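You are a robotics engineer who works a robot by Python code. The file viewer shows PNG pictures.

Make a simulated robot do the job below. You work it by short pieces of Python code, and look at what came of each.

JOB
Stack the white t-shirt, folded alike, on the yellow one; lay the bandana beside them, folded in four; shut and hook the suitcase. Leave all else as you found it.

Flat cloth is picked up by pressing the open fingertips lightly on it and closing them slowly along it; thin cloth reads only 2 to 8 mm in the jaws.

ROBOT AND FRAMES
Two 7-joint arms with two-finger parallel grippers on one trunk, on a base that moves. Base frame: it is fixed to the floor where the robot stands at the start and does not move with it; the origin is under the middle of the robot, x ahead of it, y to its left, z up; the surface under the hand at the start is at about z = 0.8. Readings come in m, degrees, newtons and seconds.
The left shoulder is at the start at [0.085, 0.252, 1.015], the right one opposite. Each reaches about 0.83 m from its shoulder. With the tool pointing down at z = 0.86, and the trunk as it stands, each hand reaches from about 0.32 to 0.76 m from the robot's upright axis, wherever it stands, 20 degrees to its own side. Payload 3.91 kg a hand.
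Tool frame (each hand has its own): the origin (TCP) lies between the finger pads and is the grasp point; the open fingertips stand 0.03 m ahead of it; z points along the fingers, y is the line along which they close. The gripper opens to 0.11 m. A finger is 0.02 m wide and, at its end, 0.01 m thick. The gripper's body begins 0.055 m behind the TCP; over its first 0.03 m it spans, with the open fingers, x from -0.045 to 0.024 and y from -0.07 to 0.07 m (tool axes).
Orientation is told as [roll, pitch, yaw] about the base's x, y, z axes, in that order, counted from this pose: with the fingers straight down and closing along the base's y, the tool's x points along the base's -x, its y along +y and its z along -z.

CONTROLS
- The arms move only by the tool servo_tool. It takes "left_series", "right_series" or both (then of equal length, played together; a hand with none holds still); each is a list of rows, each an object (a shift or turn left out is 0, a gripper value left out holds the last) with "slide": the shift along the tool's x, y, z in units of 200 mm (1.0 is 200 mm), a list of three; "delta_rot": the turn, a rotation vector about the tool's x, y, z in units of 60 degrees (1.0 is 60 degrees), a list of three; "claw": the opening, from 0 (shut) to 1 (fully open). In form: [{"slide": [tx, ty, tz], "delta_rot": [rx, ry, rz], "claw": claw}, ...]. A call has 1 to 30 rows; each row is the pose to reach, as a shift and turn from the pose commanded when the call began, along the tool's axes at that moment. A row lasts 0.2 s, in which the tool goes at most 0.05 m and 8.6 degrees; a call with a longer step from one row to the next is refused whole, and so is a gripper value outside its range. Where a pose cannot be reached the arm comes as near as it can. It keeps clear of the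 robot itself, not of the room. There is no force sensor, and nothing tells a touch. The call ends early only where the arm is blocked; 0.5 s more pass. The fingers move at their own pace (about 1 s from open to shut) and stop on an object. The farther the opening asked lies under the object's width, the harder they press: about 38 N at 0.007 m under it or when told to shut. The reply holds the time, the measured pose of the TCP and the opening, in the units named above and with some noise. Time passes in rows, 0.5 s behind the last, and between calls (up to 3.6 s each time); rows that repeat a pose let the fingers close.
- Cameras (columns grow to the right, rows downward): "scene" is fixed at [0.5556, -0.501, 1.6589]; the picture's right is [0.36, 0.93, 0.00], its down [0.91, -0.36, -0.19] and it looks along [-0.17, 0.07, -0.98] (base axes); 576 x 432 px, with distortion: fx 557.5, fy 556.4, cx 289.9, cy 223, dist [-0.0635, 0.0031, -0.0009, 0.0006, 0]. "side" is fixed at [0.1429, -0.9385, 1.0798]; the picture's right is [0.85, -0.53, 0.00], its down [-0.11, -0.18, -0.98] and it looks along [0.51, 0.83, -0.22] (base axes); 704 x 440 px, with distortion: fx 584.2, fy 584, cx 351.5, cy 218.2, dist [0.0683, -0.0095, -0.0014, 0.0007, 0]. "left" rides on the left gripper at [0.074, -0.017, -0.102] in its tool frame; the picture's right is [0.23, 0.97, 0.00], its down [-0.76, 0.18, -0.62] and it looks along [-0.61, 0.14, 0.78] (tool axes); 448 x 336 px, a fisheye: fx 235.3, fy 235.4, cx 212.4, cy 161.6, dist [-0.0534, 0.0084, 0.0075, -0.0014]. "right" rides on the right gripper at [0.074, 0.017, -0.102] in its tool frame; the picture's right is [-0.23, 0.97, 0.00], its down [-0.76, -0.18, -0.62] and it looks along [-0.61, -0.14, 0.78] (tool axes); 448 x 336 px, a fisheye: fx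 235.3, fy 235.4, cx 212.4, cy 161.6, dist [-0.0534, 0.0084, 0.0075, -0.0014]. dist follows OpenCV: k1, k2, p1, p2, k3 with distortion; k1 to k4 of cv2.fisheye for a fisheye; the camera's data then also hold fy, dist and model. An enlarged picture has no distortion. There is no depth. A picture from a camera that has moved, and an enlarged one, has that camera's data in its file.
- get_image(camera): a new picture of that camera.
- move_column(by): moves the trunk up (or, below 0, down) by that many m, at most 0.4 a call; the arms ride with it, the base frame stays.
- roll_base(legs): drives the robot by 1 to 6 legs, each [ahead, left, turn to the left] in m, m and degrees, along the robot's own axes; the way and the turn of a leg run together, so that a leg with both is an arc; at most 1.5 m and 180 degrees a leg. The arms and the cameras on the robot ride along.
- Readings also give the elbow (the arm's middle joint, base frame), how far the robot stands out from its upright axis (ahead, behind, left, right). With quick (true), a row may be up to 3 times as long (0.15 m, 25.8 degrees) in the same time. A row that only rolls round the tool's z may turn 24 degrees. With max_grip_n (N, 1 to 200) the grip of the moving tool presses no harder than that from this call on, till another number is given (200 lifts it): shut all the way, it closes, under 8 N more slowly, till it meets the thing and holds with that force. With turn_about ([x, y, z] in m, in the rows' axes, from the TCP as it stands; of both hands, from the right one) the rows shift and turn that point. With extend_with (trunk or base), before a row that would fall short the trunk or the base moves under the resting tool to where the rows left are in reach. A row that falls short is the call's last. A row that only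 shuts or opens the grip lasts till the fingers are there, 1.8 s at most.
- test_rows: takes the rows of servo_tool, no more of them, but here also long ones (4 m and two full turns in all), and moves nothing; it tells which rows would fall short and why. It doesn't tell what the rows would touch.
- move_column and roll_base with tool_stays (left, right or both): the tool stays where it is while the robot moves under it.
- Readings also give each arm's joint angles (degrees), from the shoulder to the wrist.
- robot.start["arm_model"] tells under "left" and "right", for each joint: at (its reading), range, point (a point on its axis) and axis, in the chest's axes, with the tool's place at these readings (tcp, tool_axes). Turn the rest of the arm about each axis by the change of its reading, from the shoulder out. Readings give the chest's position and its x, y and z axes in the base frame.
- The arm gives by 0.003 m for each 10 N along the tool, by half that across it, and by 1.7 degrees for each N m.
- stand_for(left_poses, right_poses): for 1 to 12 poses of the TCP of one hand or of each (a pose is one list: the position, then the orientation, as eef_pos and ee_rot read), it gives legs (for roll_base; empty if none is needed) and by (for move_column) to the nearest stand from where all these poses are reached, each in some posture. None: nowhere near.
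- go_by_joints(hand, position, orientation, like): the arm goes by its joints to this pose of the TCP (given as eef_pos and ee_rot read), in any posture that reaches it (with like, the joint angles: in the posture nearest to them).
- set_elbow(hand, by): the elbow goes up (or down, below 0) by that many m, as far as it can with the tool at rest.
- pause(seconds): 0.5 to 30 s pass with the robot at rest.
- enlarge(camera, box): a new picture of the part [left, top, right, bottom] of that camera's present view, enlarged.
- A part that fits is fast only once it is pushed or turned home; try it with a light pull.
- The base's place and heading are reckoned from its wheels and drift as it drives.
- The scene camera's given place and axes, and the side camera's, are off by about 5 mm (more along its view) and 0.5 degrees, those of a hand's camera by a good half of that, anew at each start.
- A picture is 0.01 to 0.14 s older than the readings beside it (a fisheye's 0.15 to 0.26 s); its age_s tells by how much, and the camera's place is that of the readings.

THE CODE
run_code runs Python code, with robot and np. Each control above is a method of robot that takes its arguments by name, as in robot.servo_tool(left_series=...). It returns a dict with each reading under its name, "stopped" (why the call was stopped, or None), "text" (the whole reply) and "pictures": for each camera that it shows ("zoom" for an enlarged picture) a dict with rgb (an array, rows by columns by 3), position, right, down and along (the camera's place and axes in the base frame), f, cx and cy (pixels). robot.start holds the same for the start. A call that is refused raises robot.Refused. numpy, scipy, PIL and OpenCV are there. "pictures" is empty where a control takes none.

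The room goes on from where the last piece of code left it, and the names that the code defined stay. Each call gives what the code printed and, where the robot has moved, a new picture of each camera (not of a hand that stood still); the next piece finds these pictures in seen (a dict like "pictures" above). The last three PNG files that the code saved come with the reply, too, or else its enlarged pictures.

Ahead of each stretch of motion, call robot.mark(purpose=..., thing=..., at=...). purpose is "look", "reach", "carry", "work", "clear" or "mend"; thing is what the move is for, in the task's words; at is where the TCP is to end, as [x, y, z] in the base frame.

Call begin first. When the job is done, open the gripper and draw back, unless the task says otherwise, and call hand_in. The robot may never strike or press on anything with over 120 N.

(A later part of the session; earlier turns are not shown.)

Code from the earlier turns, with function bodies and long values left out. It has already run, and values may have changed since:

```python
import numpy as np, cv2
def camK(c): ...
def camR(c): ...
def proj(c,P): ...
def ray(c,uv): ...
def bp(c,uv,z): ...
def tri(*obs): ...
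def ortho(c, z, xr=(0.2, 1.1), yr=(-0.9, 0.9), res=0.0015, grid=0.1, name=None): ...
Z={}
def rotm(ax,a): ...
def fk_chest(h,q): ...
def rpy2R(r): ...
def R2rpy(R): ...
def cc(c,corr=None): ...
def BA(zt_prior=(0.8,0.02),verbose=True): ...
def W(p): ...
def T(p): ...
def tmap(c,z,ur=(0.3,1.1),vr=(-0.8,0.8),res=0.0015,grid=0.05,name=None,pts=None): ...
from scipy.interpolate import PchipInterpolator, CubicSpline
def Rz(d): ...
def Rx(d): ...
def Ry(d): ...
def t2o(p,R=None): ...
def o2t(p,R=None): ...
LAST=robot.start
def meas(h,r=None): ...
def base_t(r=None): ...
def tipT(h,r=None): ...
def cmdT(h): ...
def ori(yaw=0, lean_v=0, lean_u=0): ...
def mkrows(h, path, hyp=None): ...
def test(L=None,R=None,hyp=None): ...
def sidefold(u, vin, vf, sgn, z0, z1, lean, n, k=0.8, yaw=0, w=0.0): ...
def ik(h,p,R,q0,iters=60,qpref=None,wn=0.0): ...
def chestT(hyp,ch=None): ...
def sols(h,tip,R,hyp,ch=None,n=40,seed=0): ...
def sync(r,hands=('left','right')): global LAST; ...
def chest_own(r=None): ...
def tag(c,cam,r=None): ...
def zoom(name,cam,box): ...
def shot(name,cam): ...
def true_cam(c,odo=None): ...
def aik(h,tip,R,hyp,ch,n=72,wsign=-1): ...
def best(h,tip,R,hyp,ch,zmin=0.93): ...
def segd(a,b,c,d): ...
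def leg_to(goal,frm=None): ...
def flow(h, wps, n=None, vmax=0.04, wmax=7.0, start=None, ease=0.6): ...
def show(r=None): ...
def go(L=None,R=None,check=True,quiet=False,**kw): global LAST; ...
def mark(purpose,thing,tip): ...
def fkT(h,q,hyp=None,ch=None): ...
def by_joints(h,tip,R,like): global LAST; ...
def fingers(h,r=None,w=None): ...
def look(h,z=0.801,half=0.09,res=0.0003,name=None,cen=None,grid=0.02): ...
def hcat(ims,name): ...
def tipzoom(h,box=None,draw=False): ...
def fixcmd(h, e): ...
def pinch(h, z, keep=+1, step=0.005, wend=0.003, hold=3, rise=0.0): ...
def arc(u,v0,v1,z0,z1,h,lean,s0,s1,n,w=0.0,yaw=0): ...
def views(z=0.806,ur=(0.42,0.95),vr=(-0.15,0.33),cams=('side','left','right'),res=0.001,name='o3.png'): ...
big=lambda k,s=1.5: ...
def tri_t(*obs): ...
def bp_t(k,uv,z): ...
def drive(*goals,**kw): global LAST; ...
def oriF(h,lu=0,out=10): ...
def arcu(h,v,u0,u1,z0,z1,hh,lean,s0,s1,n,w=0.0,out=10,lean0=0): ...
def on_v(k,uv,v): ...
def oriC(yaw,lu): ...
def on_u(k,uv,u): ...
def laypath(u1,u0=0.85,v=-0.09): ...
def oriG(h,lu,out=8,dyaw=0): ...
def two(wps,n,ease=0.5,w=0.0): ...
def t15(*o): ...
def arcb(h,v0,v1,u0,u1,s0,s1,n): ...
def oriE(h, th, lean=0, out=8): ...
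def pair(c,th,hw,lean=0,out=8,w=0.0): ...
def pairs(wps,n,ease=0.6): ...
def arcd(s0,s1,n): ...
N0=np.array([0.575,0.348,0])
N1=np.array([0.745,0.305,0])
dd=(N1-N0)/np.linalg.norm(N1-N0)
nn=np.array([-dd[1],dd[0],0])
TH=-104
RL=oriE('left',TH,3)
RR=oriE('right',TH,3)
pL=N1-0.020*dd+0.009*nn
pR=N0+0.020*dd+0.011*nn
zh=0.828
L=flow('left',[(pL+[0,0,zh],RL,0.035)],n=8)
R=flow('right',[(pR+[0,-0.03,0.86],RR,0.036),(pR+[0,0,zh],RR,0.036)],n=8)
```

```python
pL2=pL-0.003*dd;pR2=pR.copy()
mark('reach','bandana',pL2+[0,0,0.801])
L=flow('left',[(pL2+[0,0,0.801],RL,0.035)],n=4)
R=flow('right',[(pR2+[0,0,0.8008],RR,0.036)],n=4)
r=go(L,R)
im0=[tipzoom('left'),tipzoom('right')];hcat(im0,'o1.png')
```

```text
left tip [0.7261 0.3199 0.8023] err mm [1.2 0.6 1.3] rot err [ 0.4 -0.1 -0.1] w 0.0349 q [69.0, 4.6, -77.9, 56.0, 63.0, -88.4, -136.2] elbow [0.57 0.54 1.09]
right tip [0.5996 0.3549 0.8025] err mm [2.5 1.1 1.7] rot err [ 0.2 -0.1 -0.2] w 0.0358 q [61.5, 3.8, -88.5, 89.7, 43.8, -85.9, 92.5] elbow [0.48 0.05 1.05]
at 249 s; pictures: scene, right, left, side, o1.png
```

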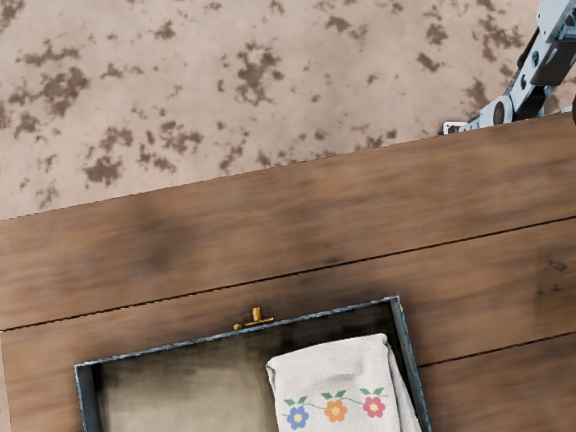

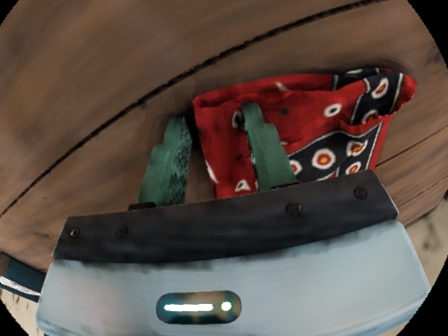

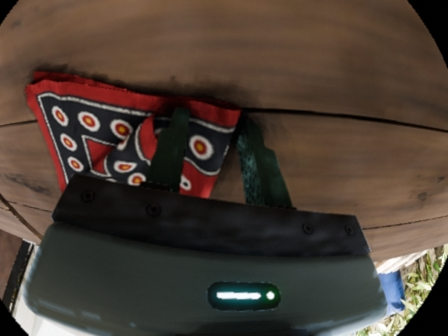

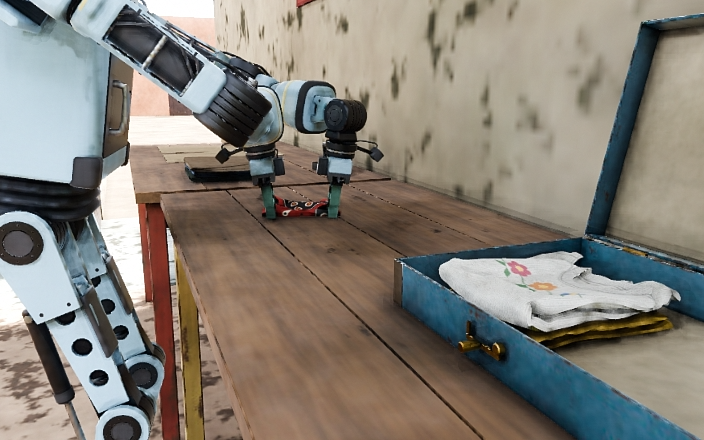

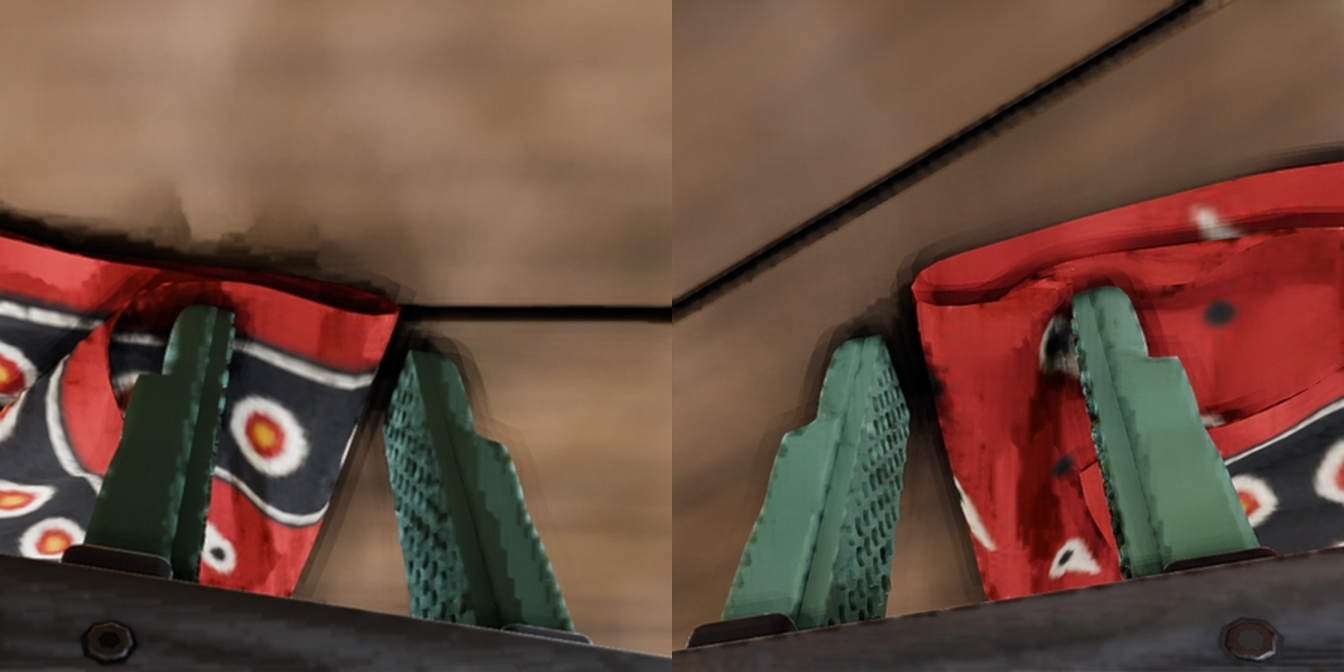

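```python
mark('work','bandana',pL2+0.014*nn+[0,0,0.801])
L=pinch('left',0.8004,keep=-1);R=pinch('right',0.8002,keep=+1)
r=go(L,R)
hcat([tipzoom('left'),tipzoom('right')],'o1.png')
```

```text
left tip [0.7281 0.332  0.8036] err mm [-0.4 -1.4  3.2] rot err [ 0.1 -0.  -0.2] w 0.0041 q [69.8, 6.9, -79.4, 58.0, 64.8, -87.8, -136.1] elbow [0.58 0.55 1.09]
right tip [0.6018 0.3696 0.8027] err mm [1.2 1.3 2.5] rot err [-0.1 -0.3 -0.3] w 0.0047 q [62.3, 1.2, -89.1, 86.9, 44.3, -85.5, 92.8] elbow [0.48 0.07 1.05]
at 256 s; pictures: scene, right, left, side, o1.png
```

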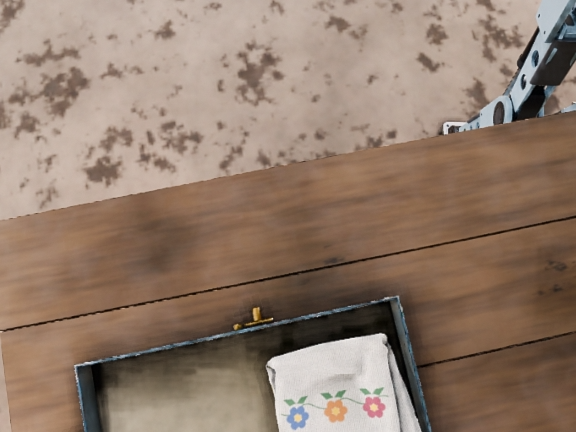

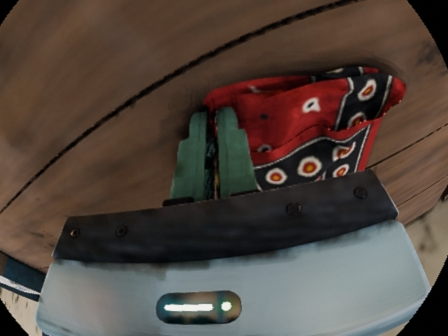

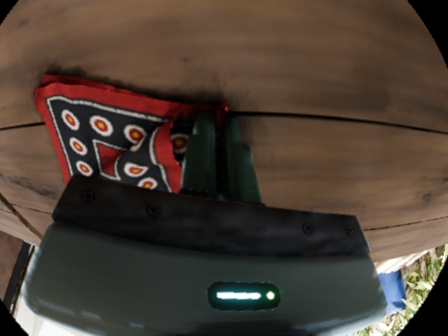

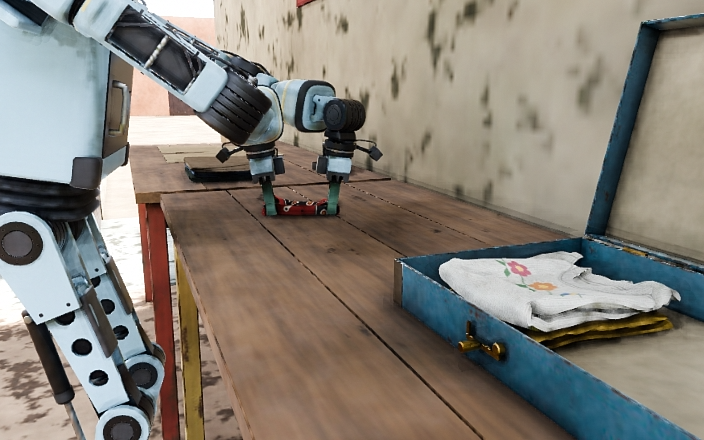

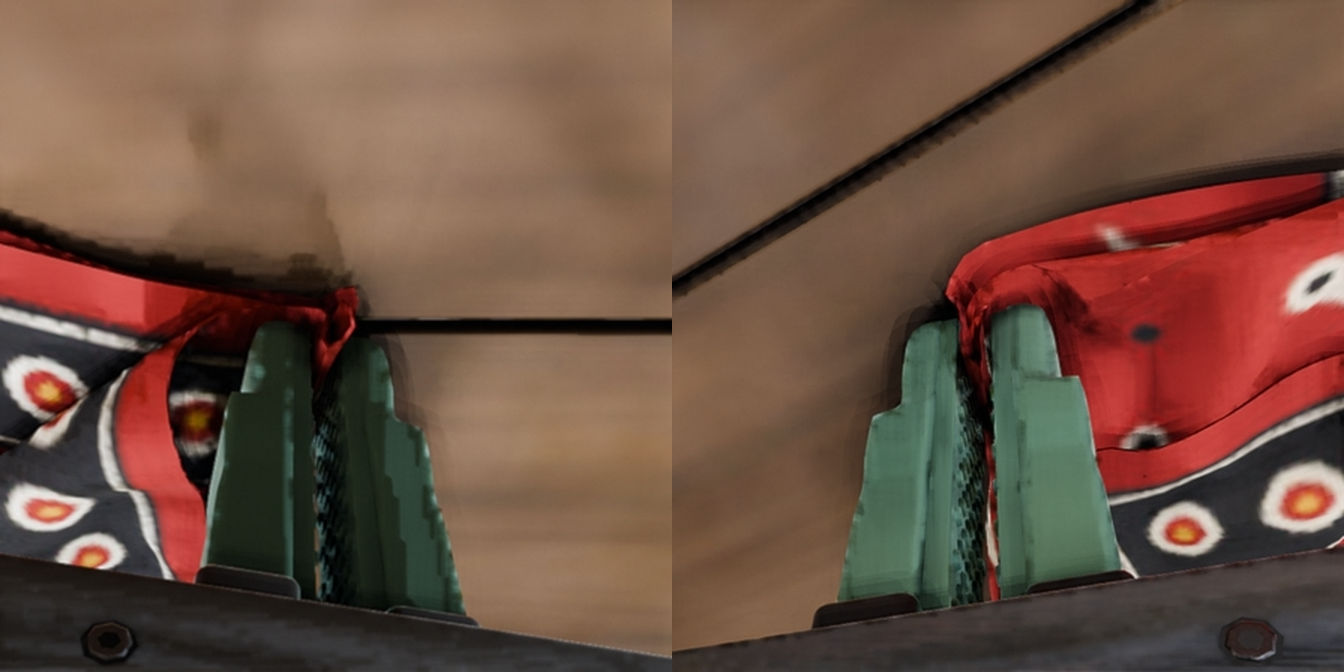

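```python
a=cmdT('left')[0];b=cmdT('right')[0];c0=(a+b)/2;hw=np.linalg.norm((a-b)[:2])/2;print(c0,hw)
c1=np.array([c0[0],c0[1]+0.02,0.87]);c2=np.array([c0[0]-0.01,c0[1]+0.01,0.995])
p1=pair(c1,-104,hw,0);p2=pair(c2,-100,hw+0.001,0)
L=flow('left',[p1[0],p2[0]],n=11);R=flow('right',[p1[1],p2[1]],n=11)
mark('carry','bandana',p2[0][0])
r=go(L,R)
zoom('a','side',[230,110,390,230]);hcat([big('a',1.5),tipzoom('left',[60,20,360,260]),tipzoom('right',[90,20,390,260])],'o1.png')
```

```text
[0.6646 0.3509 0.8003] 0.06629701901072708
left tip [0.7223 0.3495 0.9968] err mm [1.5 0.3 1.8] rot err [ 0.2  0.2 -0.3] w 0.0026 q [85.0, 17.8, -74.3, 80.9, 81.3, -103.0, -121.3] elbow [0.61 0.61 1.18]
right tip [0.5887 0.3723 0.9924] err mm [ 0.4 -0.3 -2.6] rot err [ 0.3 -0.2  0. ] w 0.0039 q [85.0, -0.1, -83.8, 101.9, 68.7, -100.3, 101.0] elbow [0.54 0.07 1.17]
at 259 s; pictures: scene, right, left, side
```

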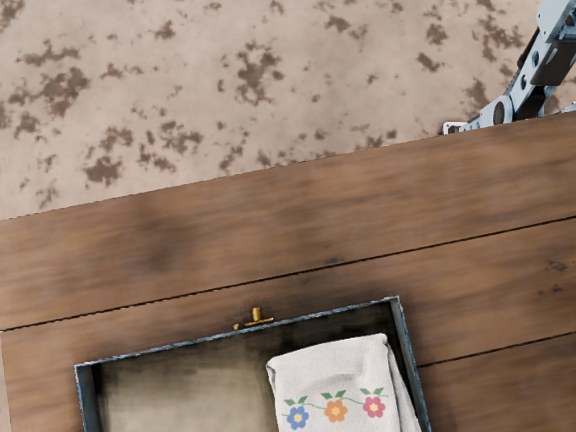

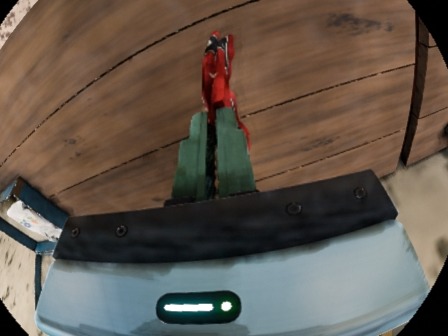

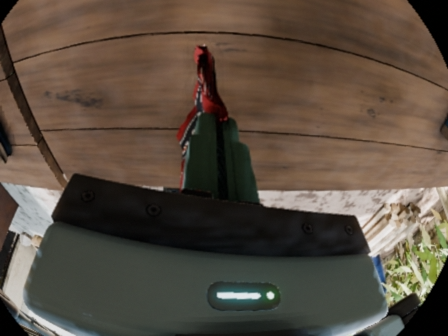

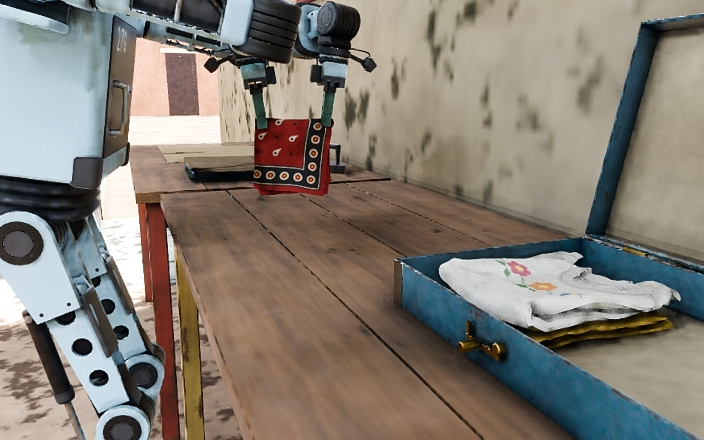

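```python
zoom('a','side',[230,100,360,210]);zoom('b','left',[130,20,290,190]);zoom('c','right',[140,15,300,185])
hcat([big('a',1.4),big('b',1.4),big('c',1.4)],'o1.png')
```

```text
at 261 s; pictures: none, as the robot has not moved
```

View o1.png

```text
The path o1.png is not an absolute path, it should start with `/`. Maybe you meant /o1.png?
```

```python
import os
print(os.getcwd())
hcat([big('a',1.4),big('b',1.4),big('c',1.4)],'o4.png')
```

```text
/workdir/runs/start0
at 261 s; pictures: none, as the robot has not moved
```

```python
big('a',1.3).save('o1.png');hcat([big('b',1.6),big('c',1.6)],'o2.png');print(Z['a']['rgb'].shape,Z['b']['rgb'].shape)
```

```text
(442, 704, 3) (448, 448, 3)
at 261 s; pictures: o1.png, o2.png
```

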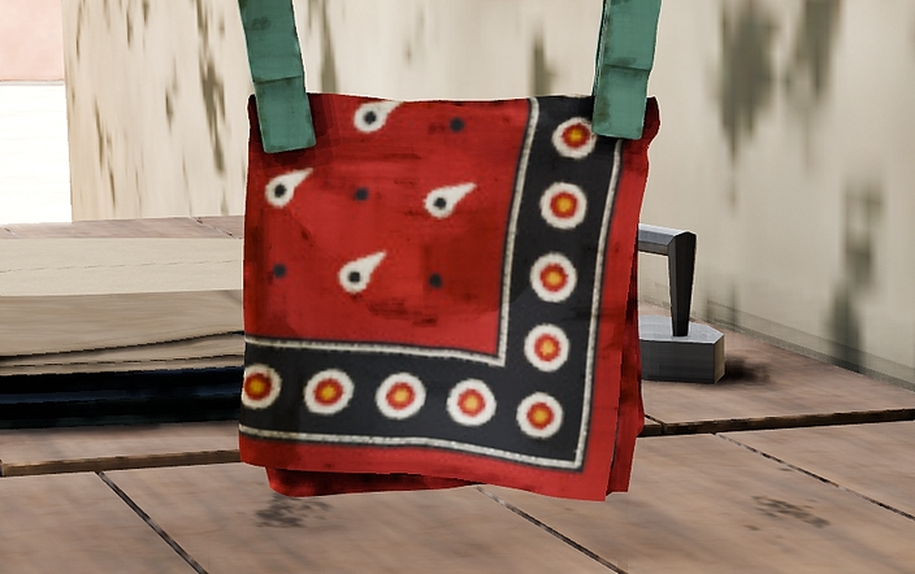

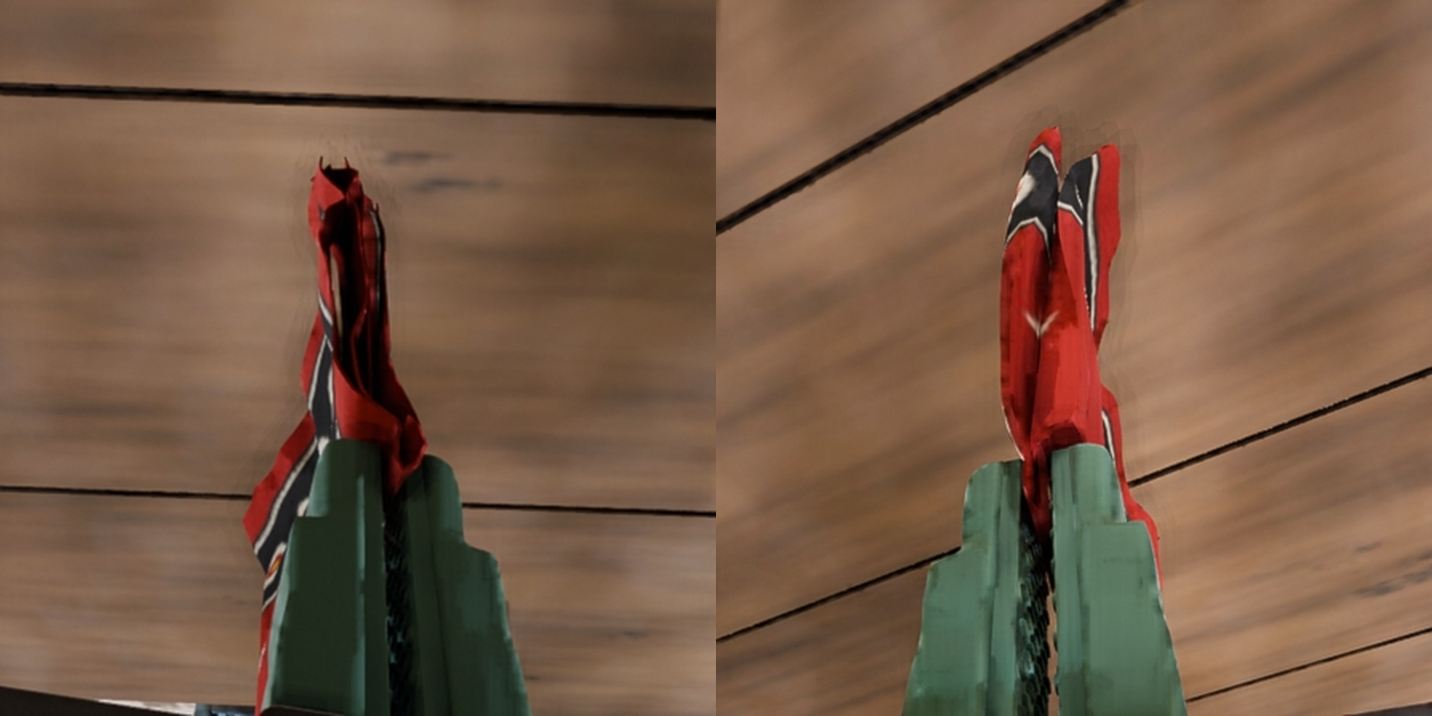

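```python
hw=0.0675
cs=[(np.array([0.655,0.33,1.02]),-70),(np.array([0.66,0.29,1.04]),-38),(np.array([0.665,0.27,1.05]),-8)]
PS=[pair(c,th,hw,0) for c,th in cs]
L=flow('left',[p[0] for p in PS],n=17);R=flow('right',[p[1] for p in PS],n=17)
print(test(L,R))
d=[np.linalg.norm(l[0]-r_[0]) for l,r_ in zip(L,R)];print(np.round(d,4))
```

```text
every row is in reach
[0.1335 0.1324 0.1317 0.1316 0.1325 0.1345 0.1365 0.1367 0.136  0.1354
 0.1349 0.1346 0.1344 0.1344 0.1346 0.1348 0.135 ]
at 261 s; pictures: scene, side
```

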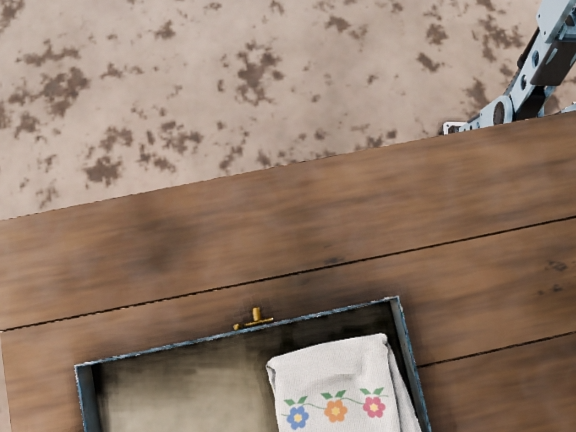

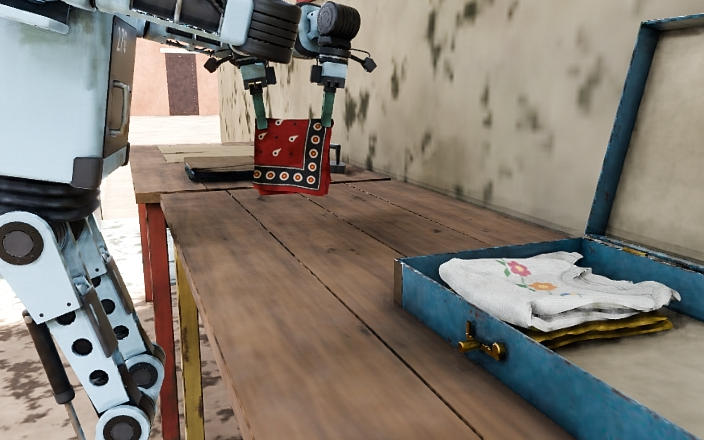

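```python
def pflow(wps,n,hw=0.0675,ease=0.6,w=0.0,out=8):
    A=np.array([np.r_[c,th,le] for c,th,le in wps],float)
    d=np.maximum(np.linalg.norm(np.diff(A[:,:3],axis=0),axis=1)/0.04,np.abs(np.diff(A[:,3:],axis=0)).max(1)/7);d=np.maximum(d,0.3);t=np.r_[0,np.cumsum(d)]
    s=np.linspace(0,1,n+1)[1:];s=(1-ease)*s+ease*(3*s*s-2*s**3)
    B=PchipInterpolator(t,A)(np.minimum(s*t[-1],t[-1]))
    P=[pair(b[:3],b[3],hw,b[4],out,w) for b in B]
    return [p[0] for p in P],[p[1] for p in P]
L,R=pflow([(c2,-100,0),([0.658,0.31,1.035],-55,0),([0.665,0.27,1.05],-8,0)],16)
mark('carry','bandana',L[-1][0])
r=go(L,R)
zoom('a','side',[220,40,380,200]);big('a',1.3).save('o1.png')
zoom('b','left',[130,20,290,190]);zoom('c','right',[140,15,300,185]);hcat([big('b',1.6),big('c',1.6)],'o2.png')
```

```text
left tip [0.6743 0.337  1.0501] err mm [-0.1  0.2  0.1] rot err [ 0.1 -0.   0.1] w 0.0026 q [86.0, 24.9, -70.0, 102.3, 82.7, -98.5, -15.7] elbow [0.61 0.65 1.19]
right tip [0.6558 0.2045 1.0487] err mm [ 0.2  1.4 -1.3] rot err [ 0.3 -0.  -0.4] w 0.0038 q [91.2, 28.8, -76.8, 103.6, 87.2, -92.6, -15.6] elbow [ 0.5  -0.09  1.21]
at 266 s; pictures: scene, right, left, side, o1.png, o2.png
```

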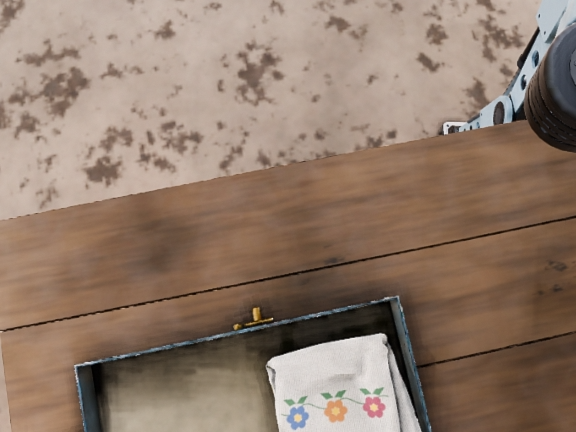

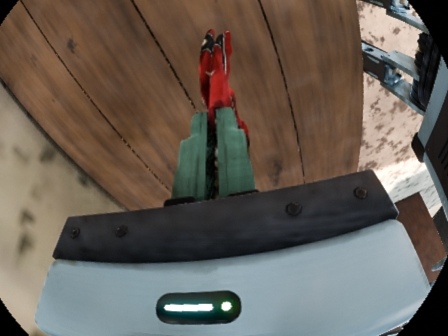

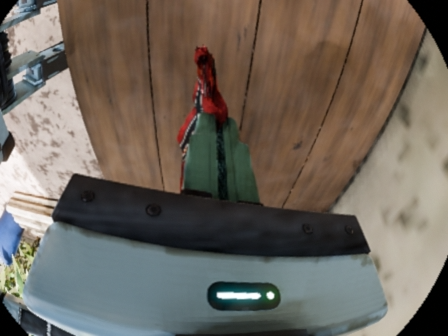

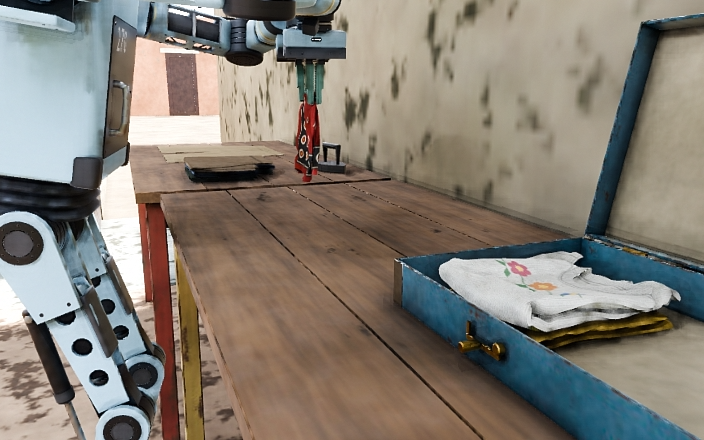

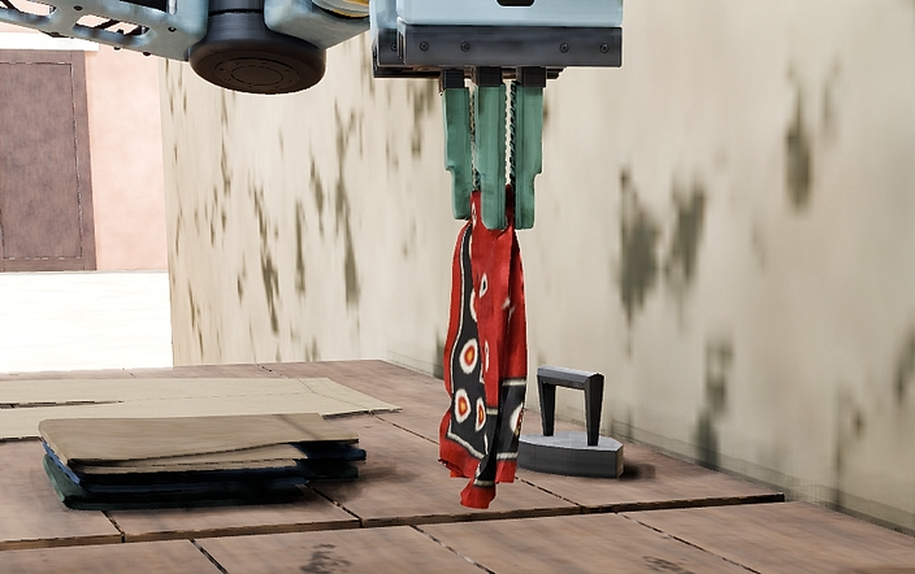

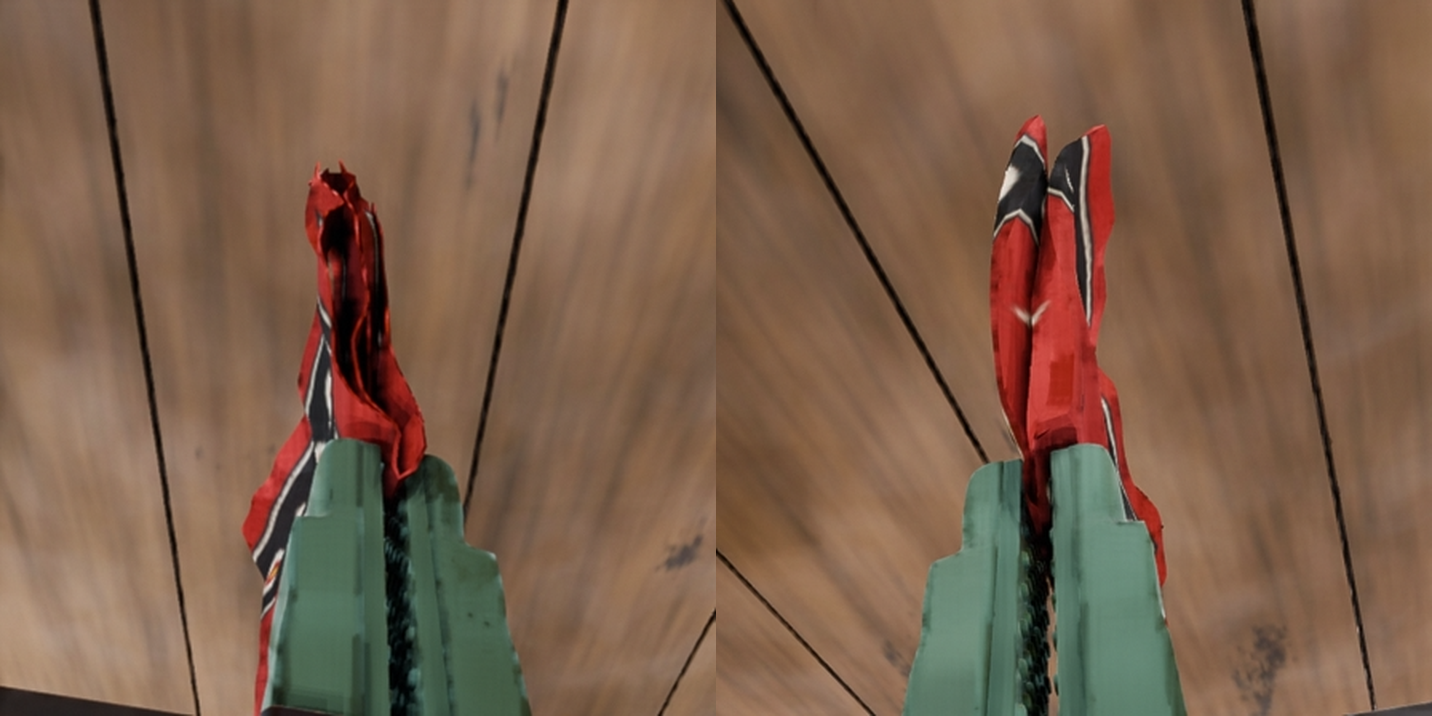

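```python
e=Rz(-8)@np.array([1.,0,0]);cc=np.array([0.665,0.27,0])
wp=[(cc+[0,0,1.05],-8,0),(cc+0.055*e+[0,0,0.975],-8,0),(cc+0.02*e+[0,0,0.915],-8,0),(cc-0.05*e+[0,0,0.872],-8,0)]
L,R=pflow(wp,12)
print(test(L,R))
mark('mend','bandana',L[-1][0])
r=go(L,R)
zoom('a','side',[230,120,380,250]);big('a',1.3).save('o1.png')
zoom('b','left',[110,10,310,210]);zoom('c','right',[120,5,320,205]);hcat([big('b',1.6),big('c',1.6)],'o2.png')
```

```text
every row is in reach
left tip [0.6249 0.3443 0.8735] err mm [-0.   0.5  1.5] rot err [-0.  -0.1  0. ] w 0.0026 q [68.8, 28.1, -81.0, 106.4, 64.2, -83.8, -14.5] elbow [0.57 0.68 1.1 ]
right tip [0.6058 0.2107 0.87  ] err mm [-0.3  0.6 -2. ] rot err [ 0.2 -0.   0. ] w 0.0038 q [73.8, 30.9, -87.6, 107.5, 67.4, -78.2, -13.1] elbow [ 0.47 -0.1   1.12]
at 268 s; pictures: scene, right, left, side, o1.png, o2.png
```

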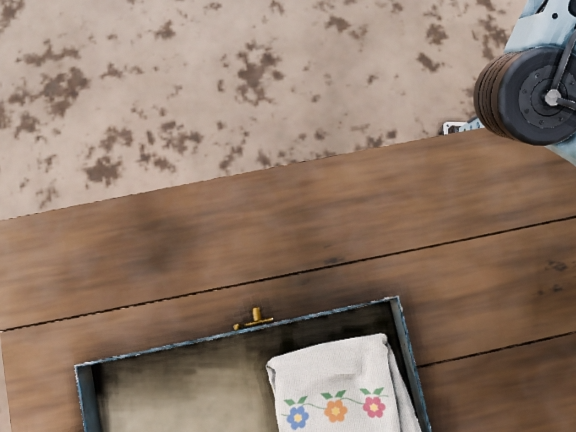

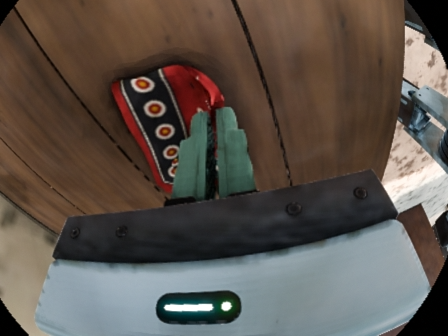

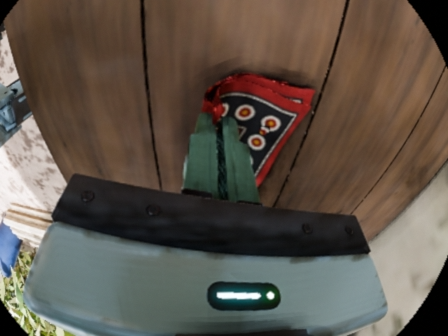

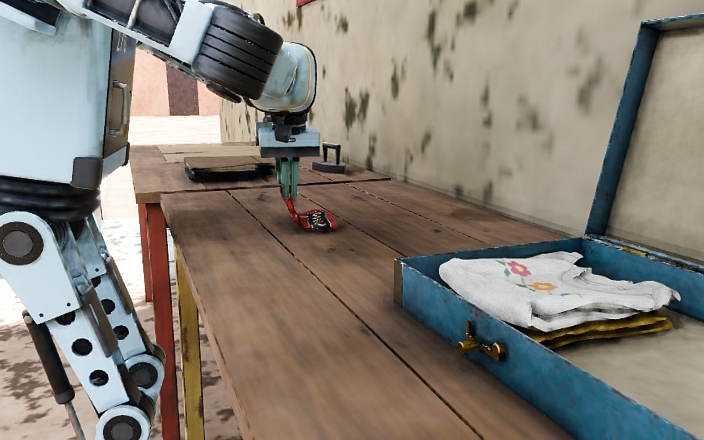

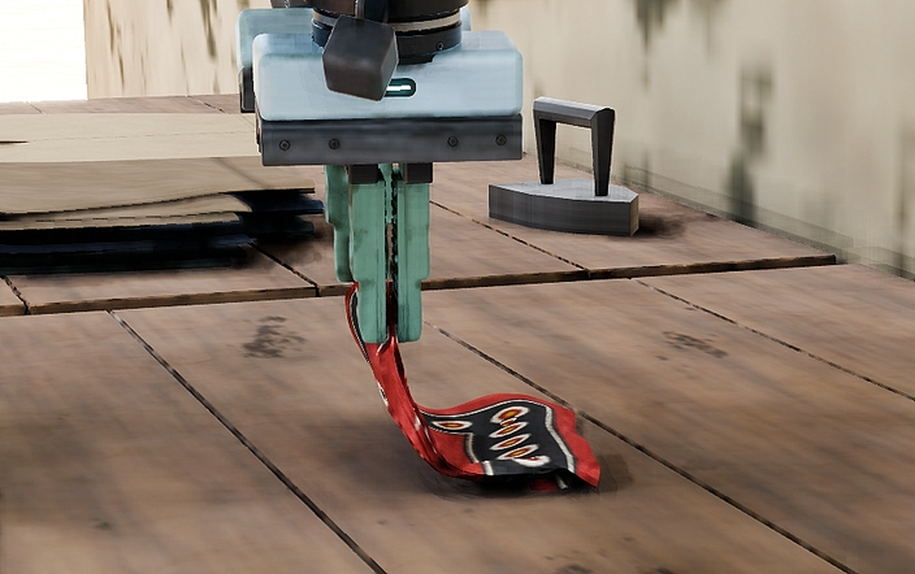

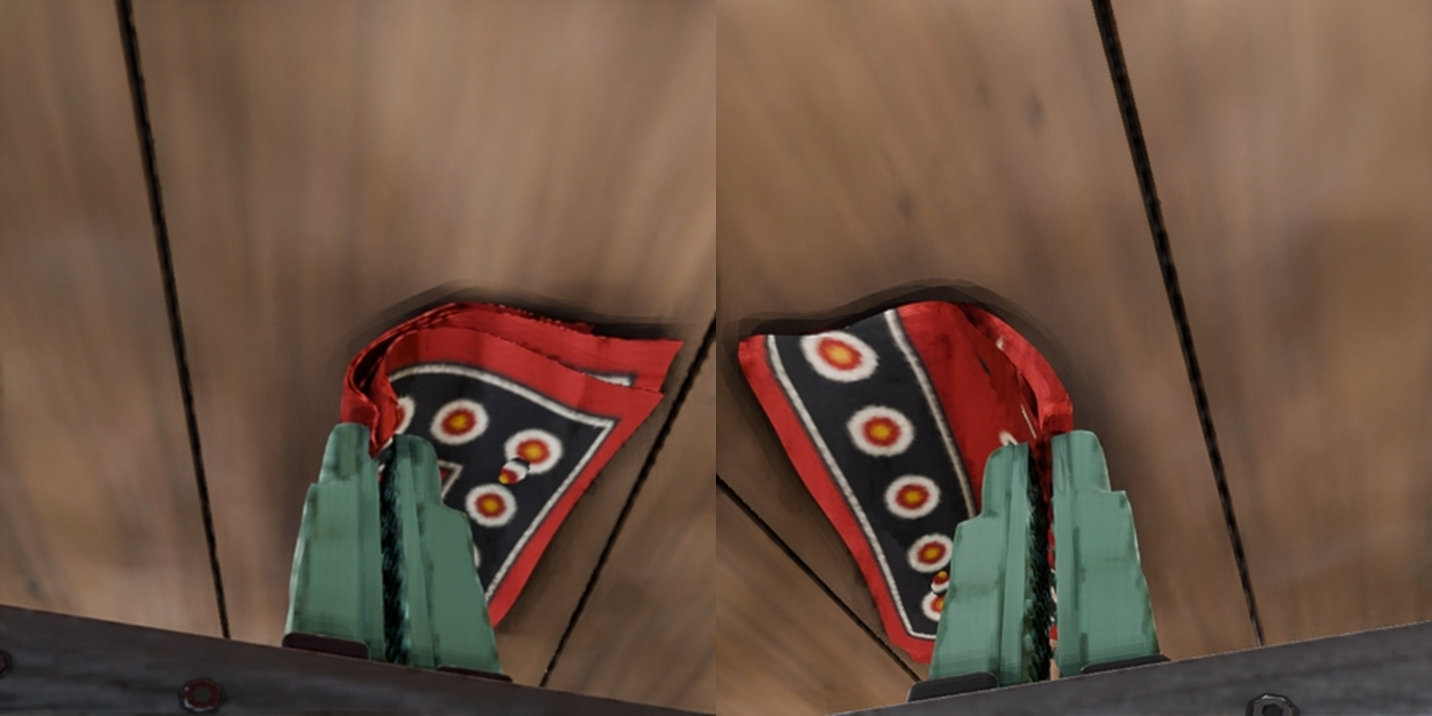

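```python
wp=[(cc-0.05*e+[0,0,0.872],-8,0),(cc-0.045*e+[0,0,0.96],-8,0),(cc+0.0*e+[0,0,1.05],-8,0)]
L,R=pflow(wp,9)
mark('carry','bandana',L[-1][0])
r=go(L,R)
zoom('a','side',[220,40,380,200]);big('a',1.3).save('o1.png')
zoom('b','left',[130,20,290,190]);zoom('c','right',[140,15,300,185]);hcat([big('b',1.6),big('c',1.6)],'o2.png')
```

```text
left tip [0.6742 0.3359 1.0515] err mm [-0.2 -1.   1.5] rot err [ 0.1 -0.  -0. ] w 0.0026 q [86.0, 24.7, -69.5, 102.3, 82.7, -99.1, -15.8] elbow [0.61 0.65 1.19]
right tip [0.6558 0.2031 1.047 ] err mm [ 0.2 -0.1 -3. ] rot err [0.2 0.1 0. ] w 0.0038 q [90.5, 28.9, -76.1, 103.8, 86.7, -93.1, -16.1] elbow [ 0.5  -0.09  1.21]
at 271 s; pictures: scene, right, left, side, o1.png, o2.png
```

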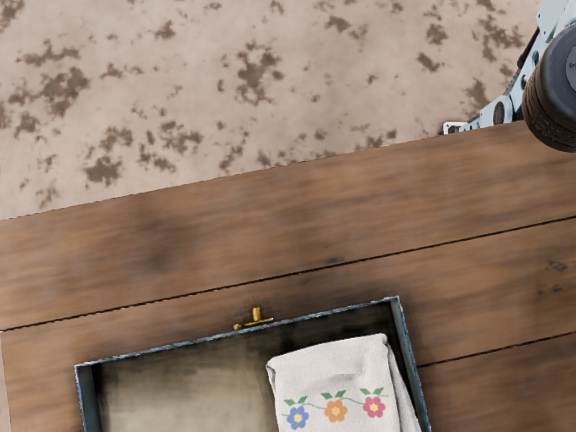

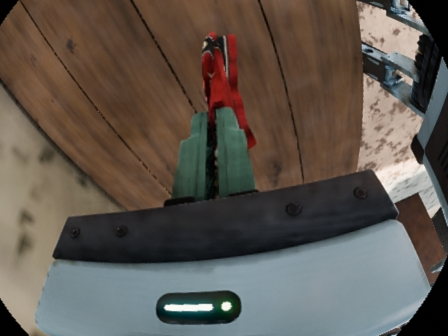

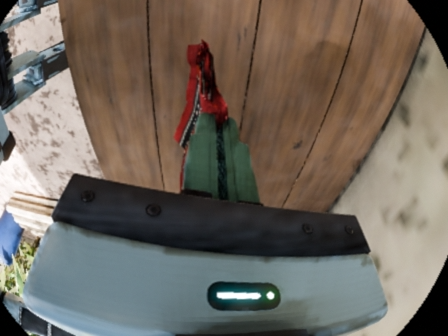

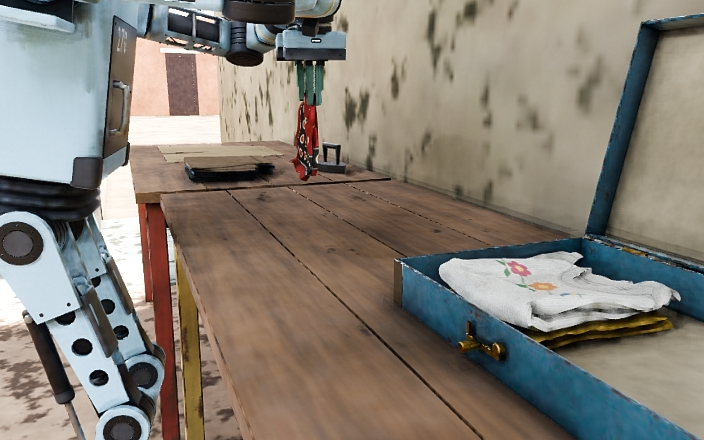

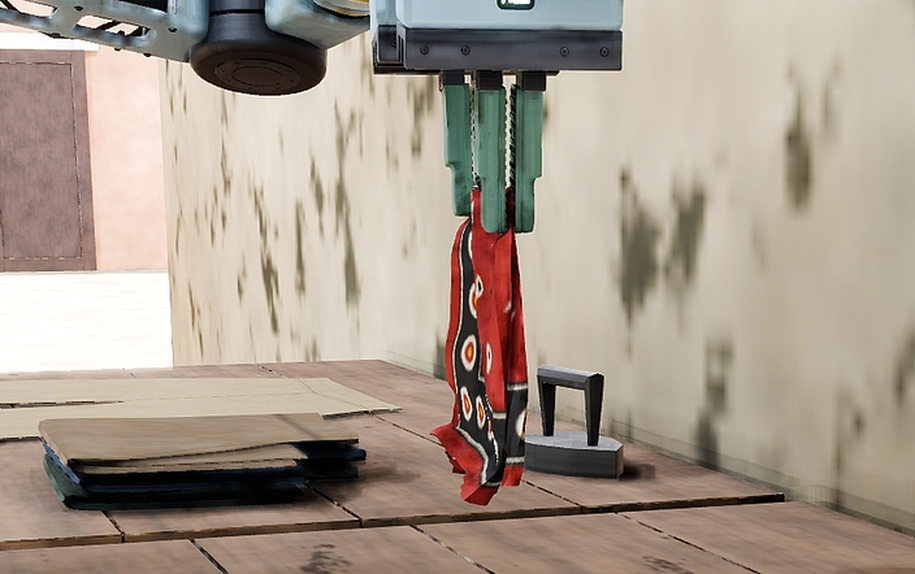

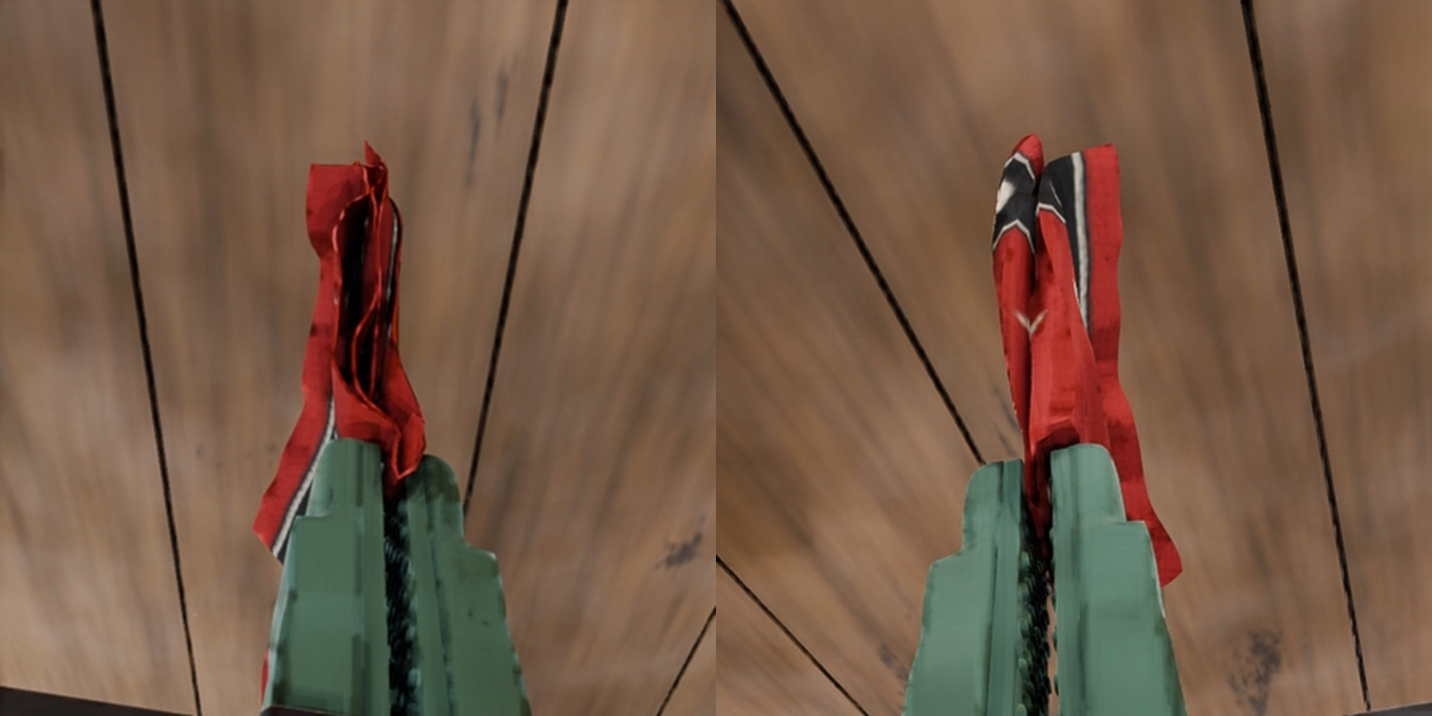

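```python
import inspect
for hyp in ([0.24,-0.49,-8],[0.25,-0.47,-8]):
    cH=np.array([hyp[0]+0.424,hyp[1]-0.058,1.05])
    for le in(0,-8):
        wp=[(cH,-8,0),([0.672,-0.567,0.965],1,0),([0.72,-0.567,0.90],1,le/2),([0.79,-0.567,0.84],1,le),([0.825,-0.567,0.808],1,le)]
        L,R=pflow(wp,14)
        print(hyp,le,test(L,R,hyp))
```

```text
[0.24, -0.49, -8] 0 right hand would fall short: row 13, 14 (row 13: the arm is stretched; short by 0.003 m and 0.0 degrees; the last pose is in reach with the trunk moved by -0.1 m; with extend_with the robot looks for a place from which the rows are in reach)
[0.24, -0.49, -8] -8 every row is in reach
[0.25, -0.47, -8] 0 every row is in reach
[0.25, -0.47, -8] -8 every row is in reach
at 273 s; pictures: scene, side
```

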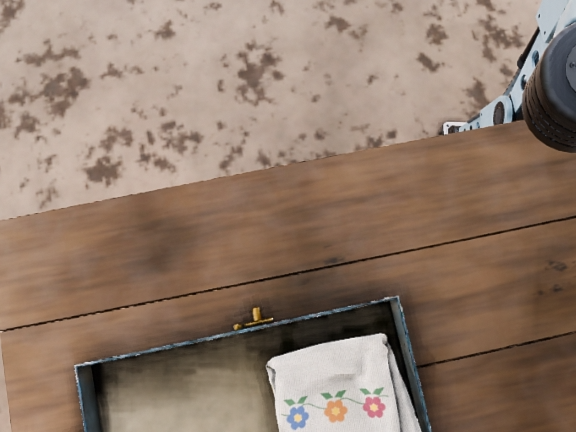

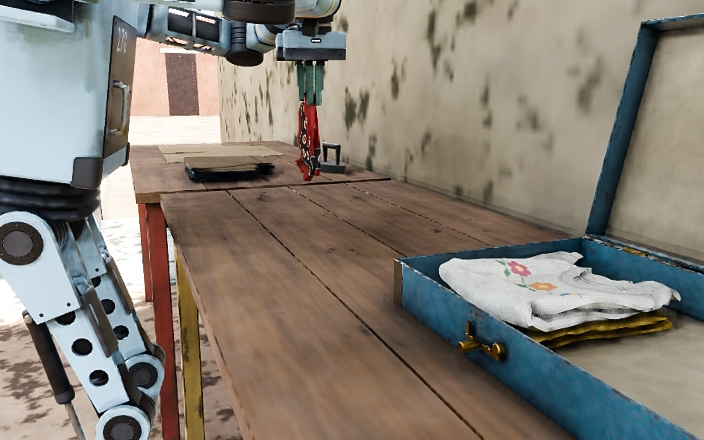

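```python
mark('carry','bandana',[0.68,-0.46,1.05])
r=drive([0.246,-0.465,-8])
zoom('a','side',[430,0,700,330]);big('a',1.3).save('o1.png')
```

```text
None [] base [ 0.2442 -0.4705 -7.3   ]
left tip [ 0.6769 -0.4664  1.051 ] err mm [-0.1 -9.1  1. ] rot err [ 0.1 -0.  -0.4] w 0.0026 q [86.0, 24.7, -69.5, 102.2, 82.7, -99.1, -15.9] elbow [ 0.6  -0.15  1.18]
right tip [ 0.6571 -0.6     1.0452] err mm [-2.6 -8.8 -4.8] rot err [ 0.3  0.1 -0.2] w 0.0038 q [90.4, 29.0, -76.1, 103.9, 86.7, -93.1, -16.1] elbow [ 0.5  -0.89  1.21]
at 280 s; pictures: scene, right, left, side, o1.png
```

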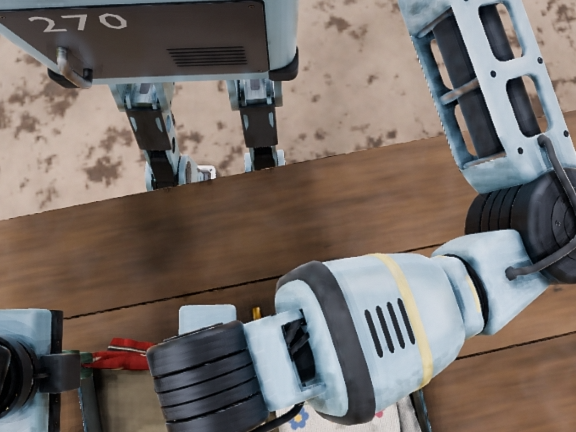

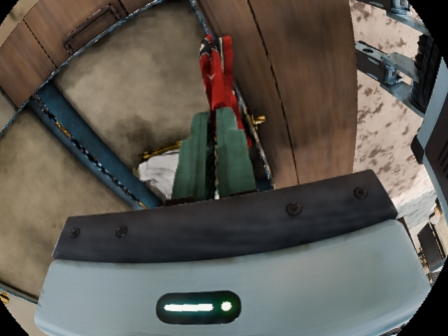

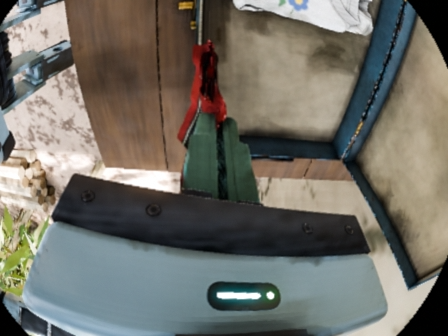

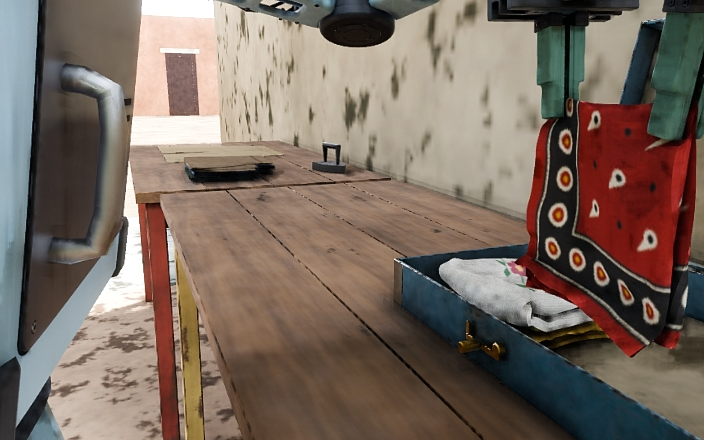

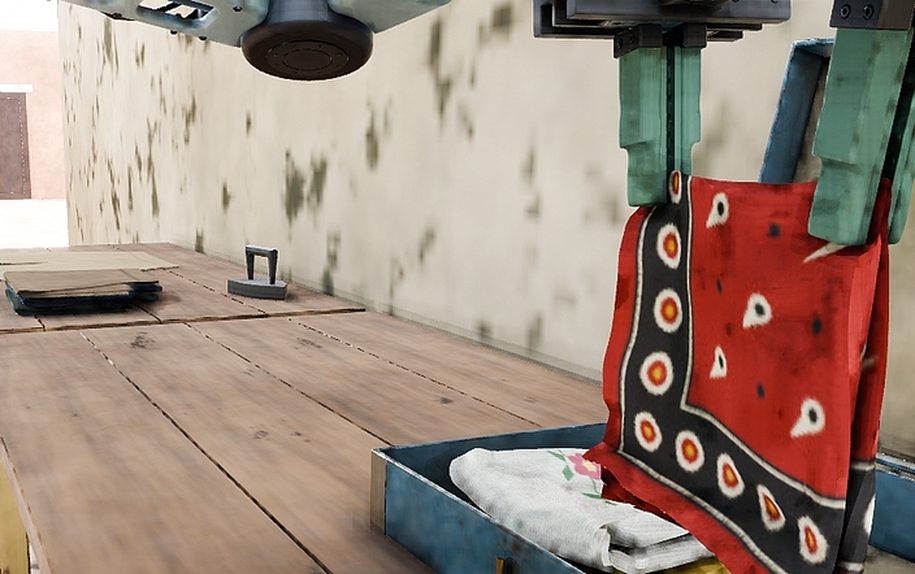

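```python
r=robot.get_image(camera='left');print({k:r[k] for k in r if k not in('pictures','text')})
if 'left_eef_pos' in r: LAST=r;show();print(base_t())
hcat([tmap(true_cam(shot('t'+k,k)),0.858,ur=(0.55,1.0),vr=(-0.78,-0.33),res=0.0007,grid=0.05) for k in('left','right')],'o3.png')
hcat([tmap(true_cam(shot('t'+k,k)),0.858,ur=(0.55,1.0),vr=(-0.78,-0.18),res=0.0007,grid=0.05) for k in('scene','side')],'o2.png')
```

```text
{'stopped': None, 'taken': ''}
Traceback (most recent call last):
  File "code112", line 3, in <module>
    hcat([tmap(true_cam(shot('t'+k,k)),0.858,ur=(0.55,1.0),vr=(-0.78,-0.33),res=0.0007,grid=0.05) for k in('left','right')],'o3.png')
               ~~~~~~~~^^^^^^^^^^^^^^^
  File "code14", line 15, in true_cam
    d=cc(c)
TypeError: 'numpy.ndarray' object is not callable
at 280 s; pictures: none, as the robot has not moved
```

```python
import linecache,re
src=''.join(linecache.getlines('code9'));m=re.search(r'^def cc\(.*?(?=^\S)',src[src.index('def cc('):]+'\nx',re.M|re.S);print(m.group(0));exec(m.group(0))
hcat([tmap(true_cam(shot('t'+k,k)),0.858,ur=(0.55,1.0),vr=(-0.78,-0.33),res=0.0006,grid=0.05) for k in('left','right')],'o3.png')
```

```text
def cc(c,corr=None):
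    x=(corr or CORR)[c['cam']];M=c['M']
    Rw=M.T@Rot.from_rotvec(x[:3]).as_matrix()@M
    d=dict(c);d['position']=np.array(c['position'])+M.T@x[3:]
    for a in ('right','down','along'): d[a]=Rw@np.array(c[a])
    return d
at 280 s; pictures: o3.png
```

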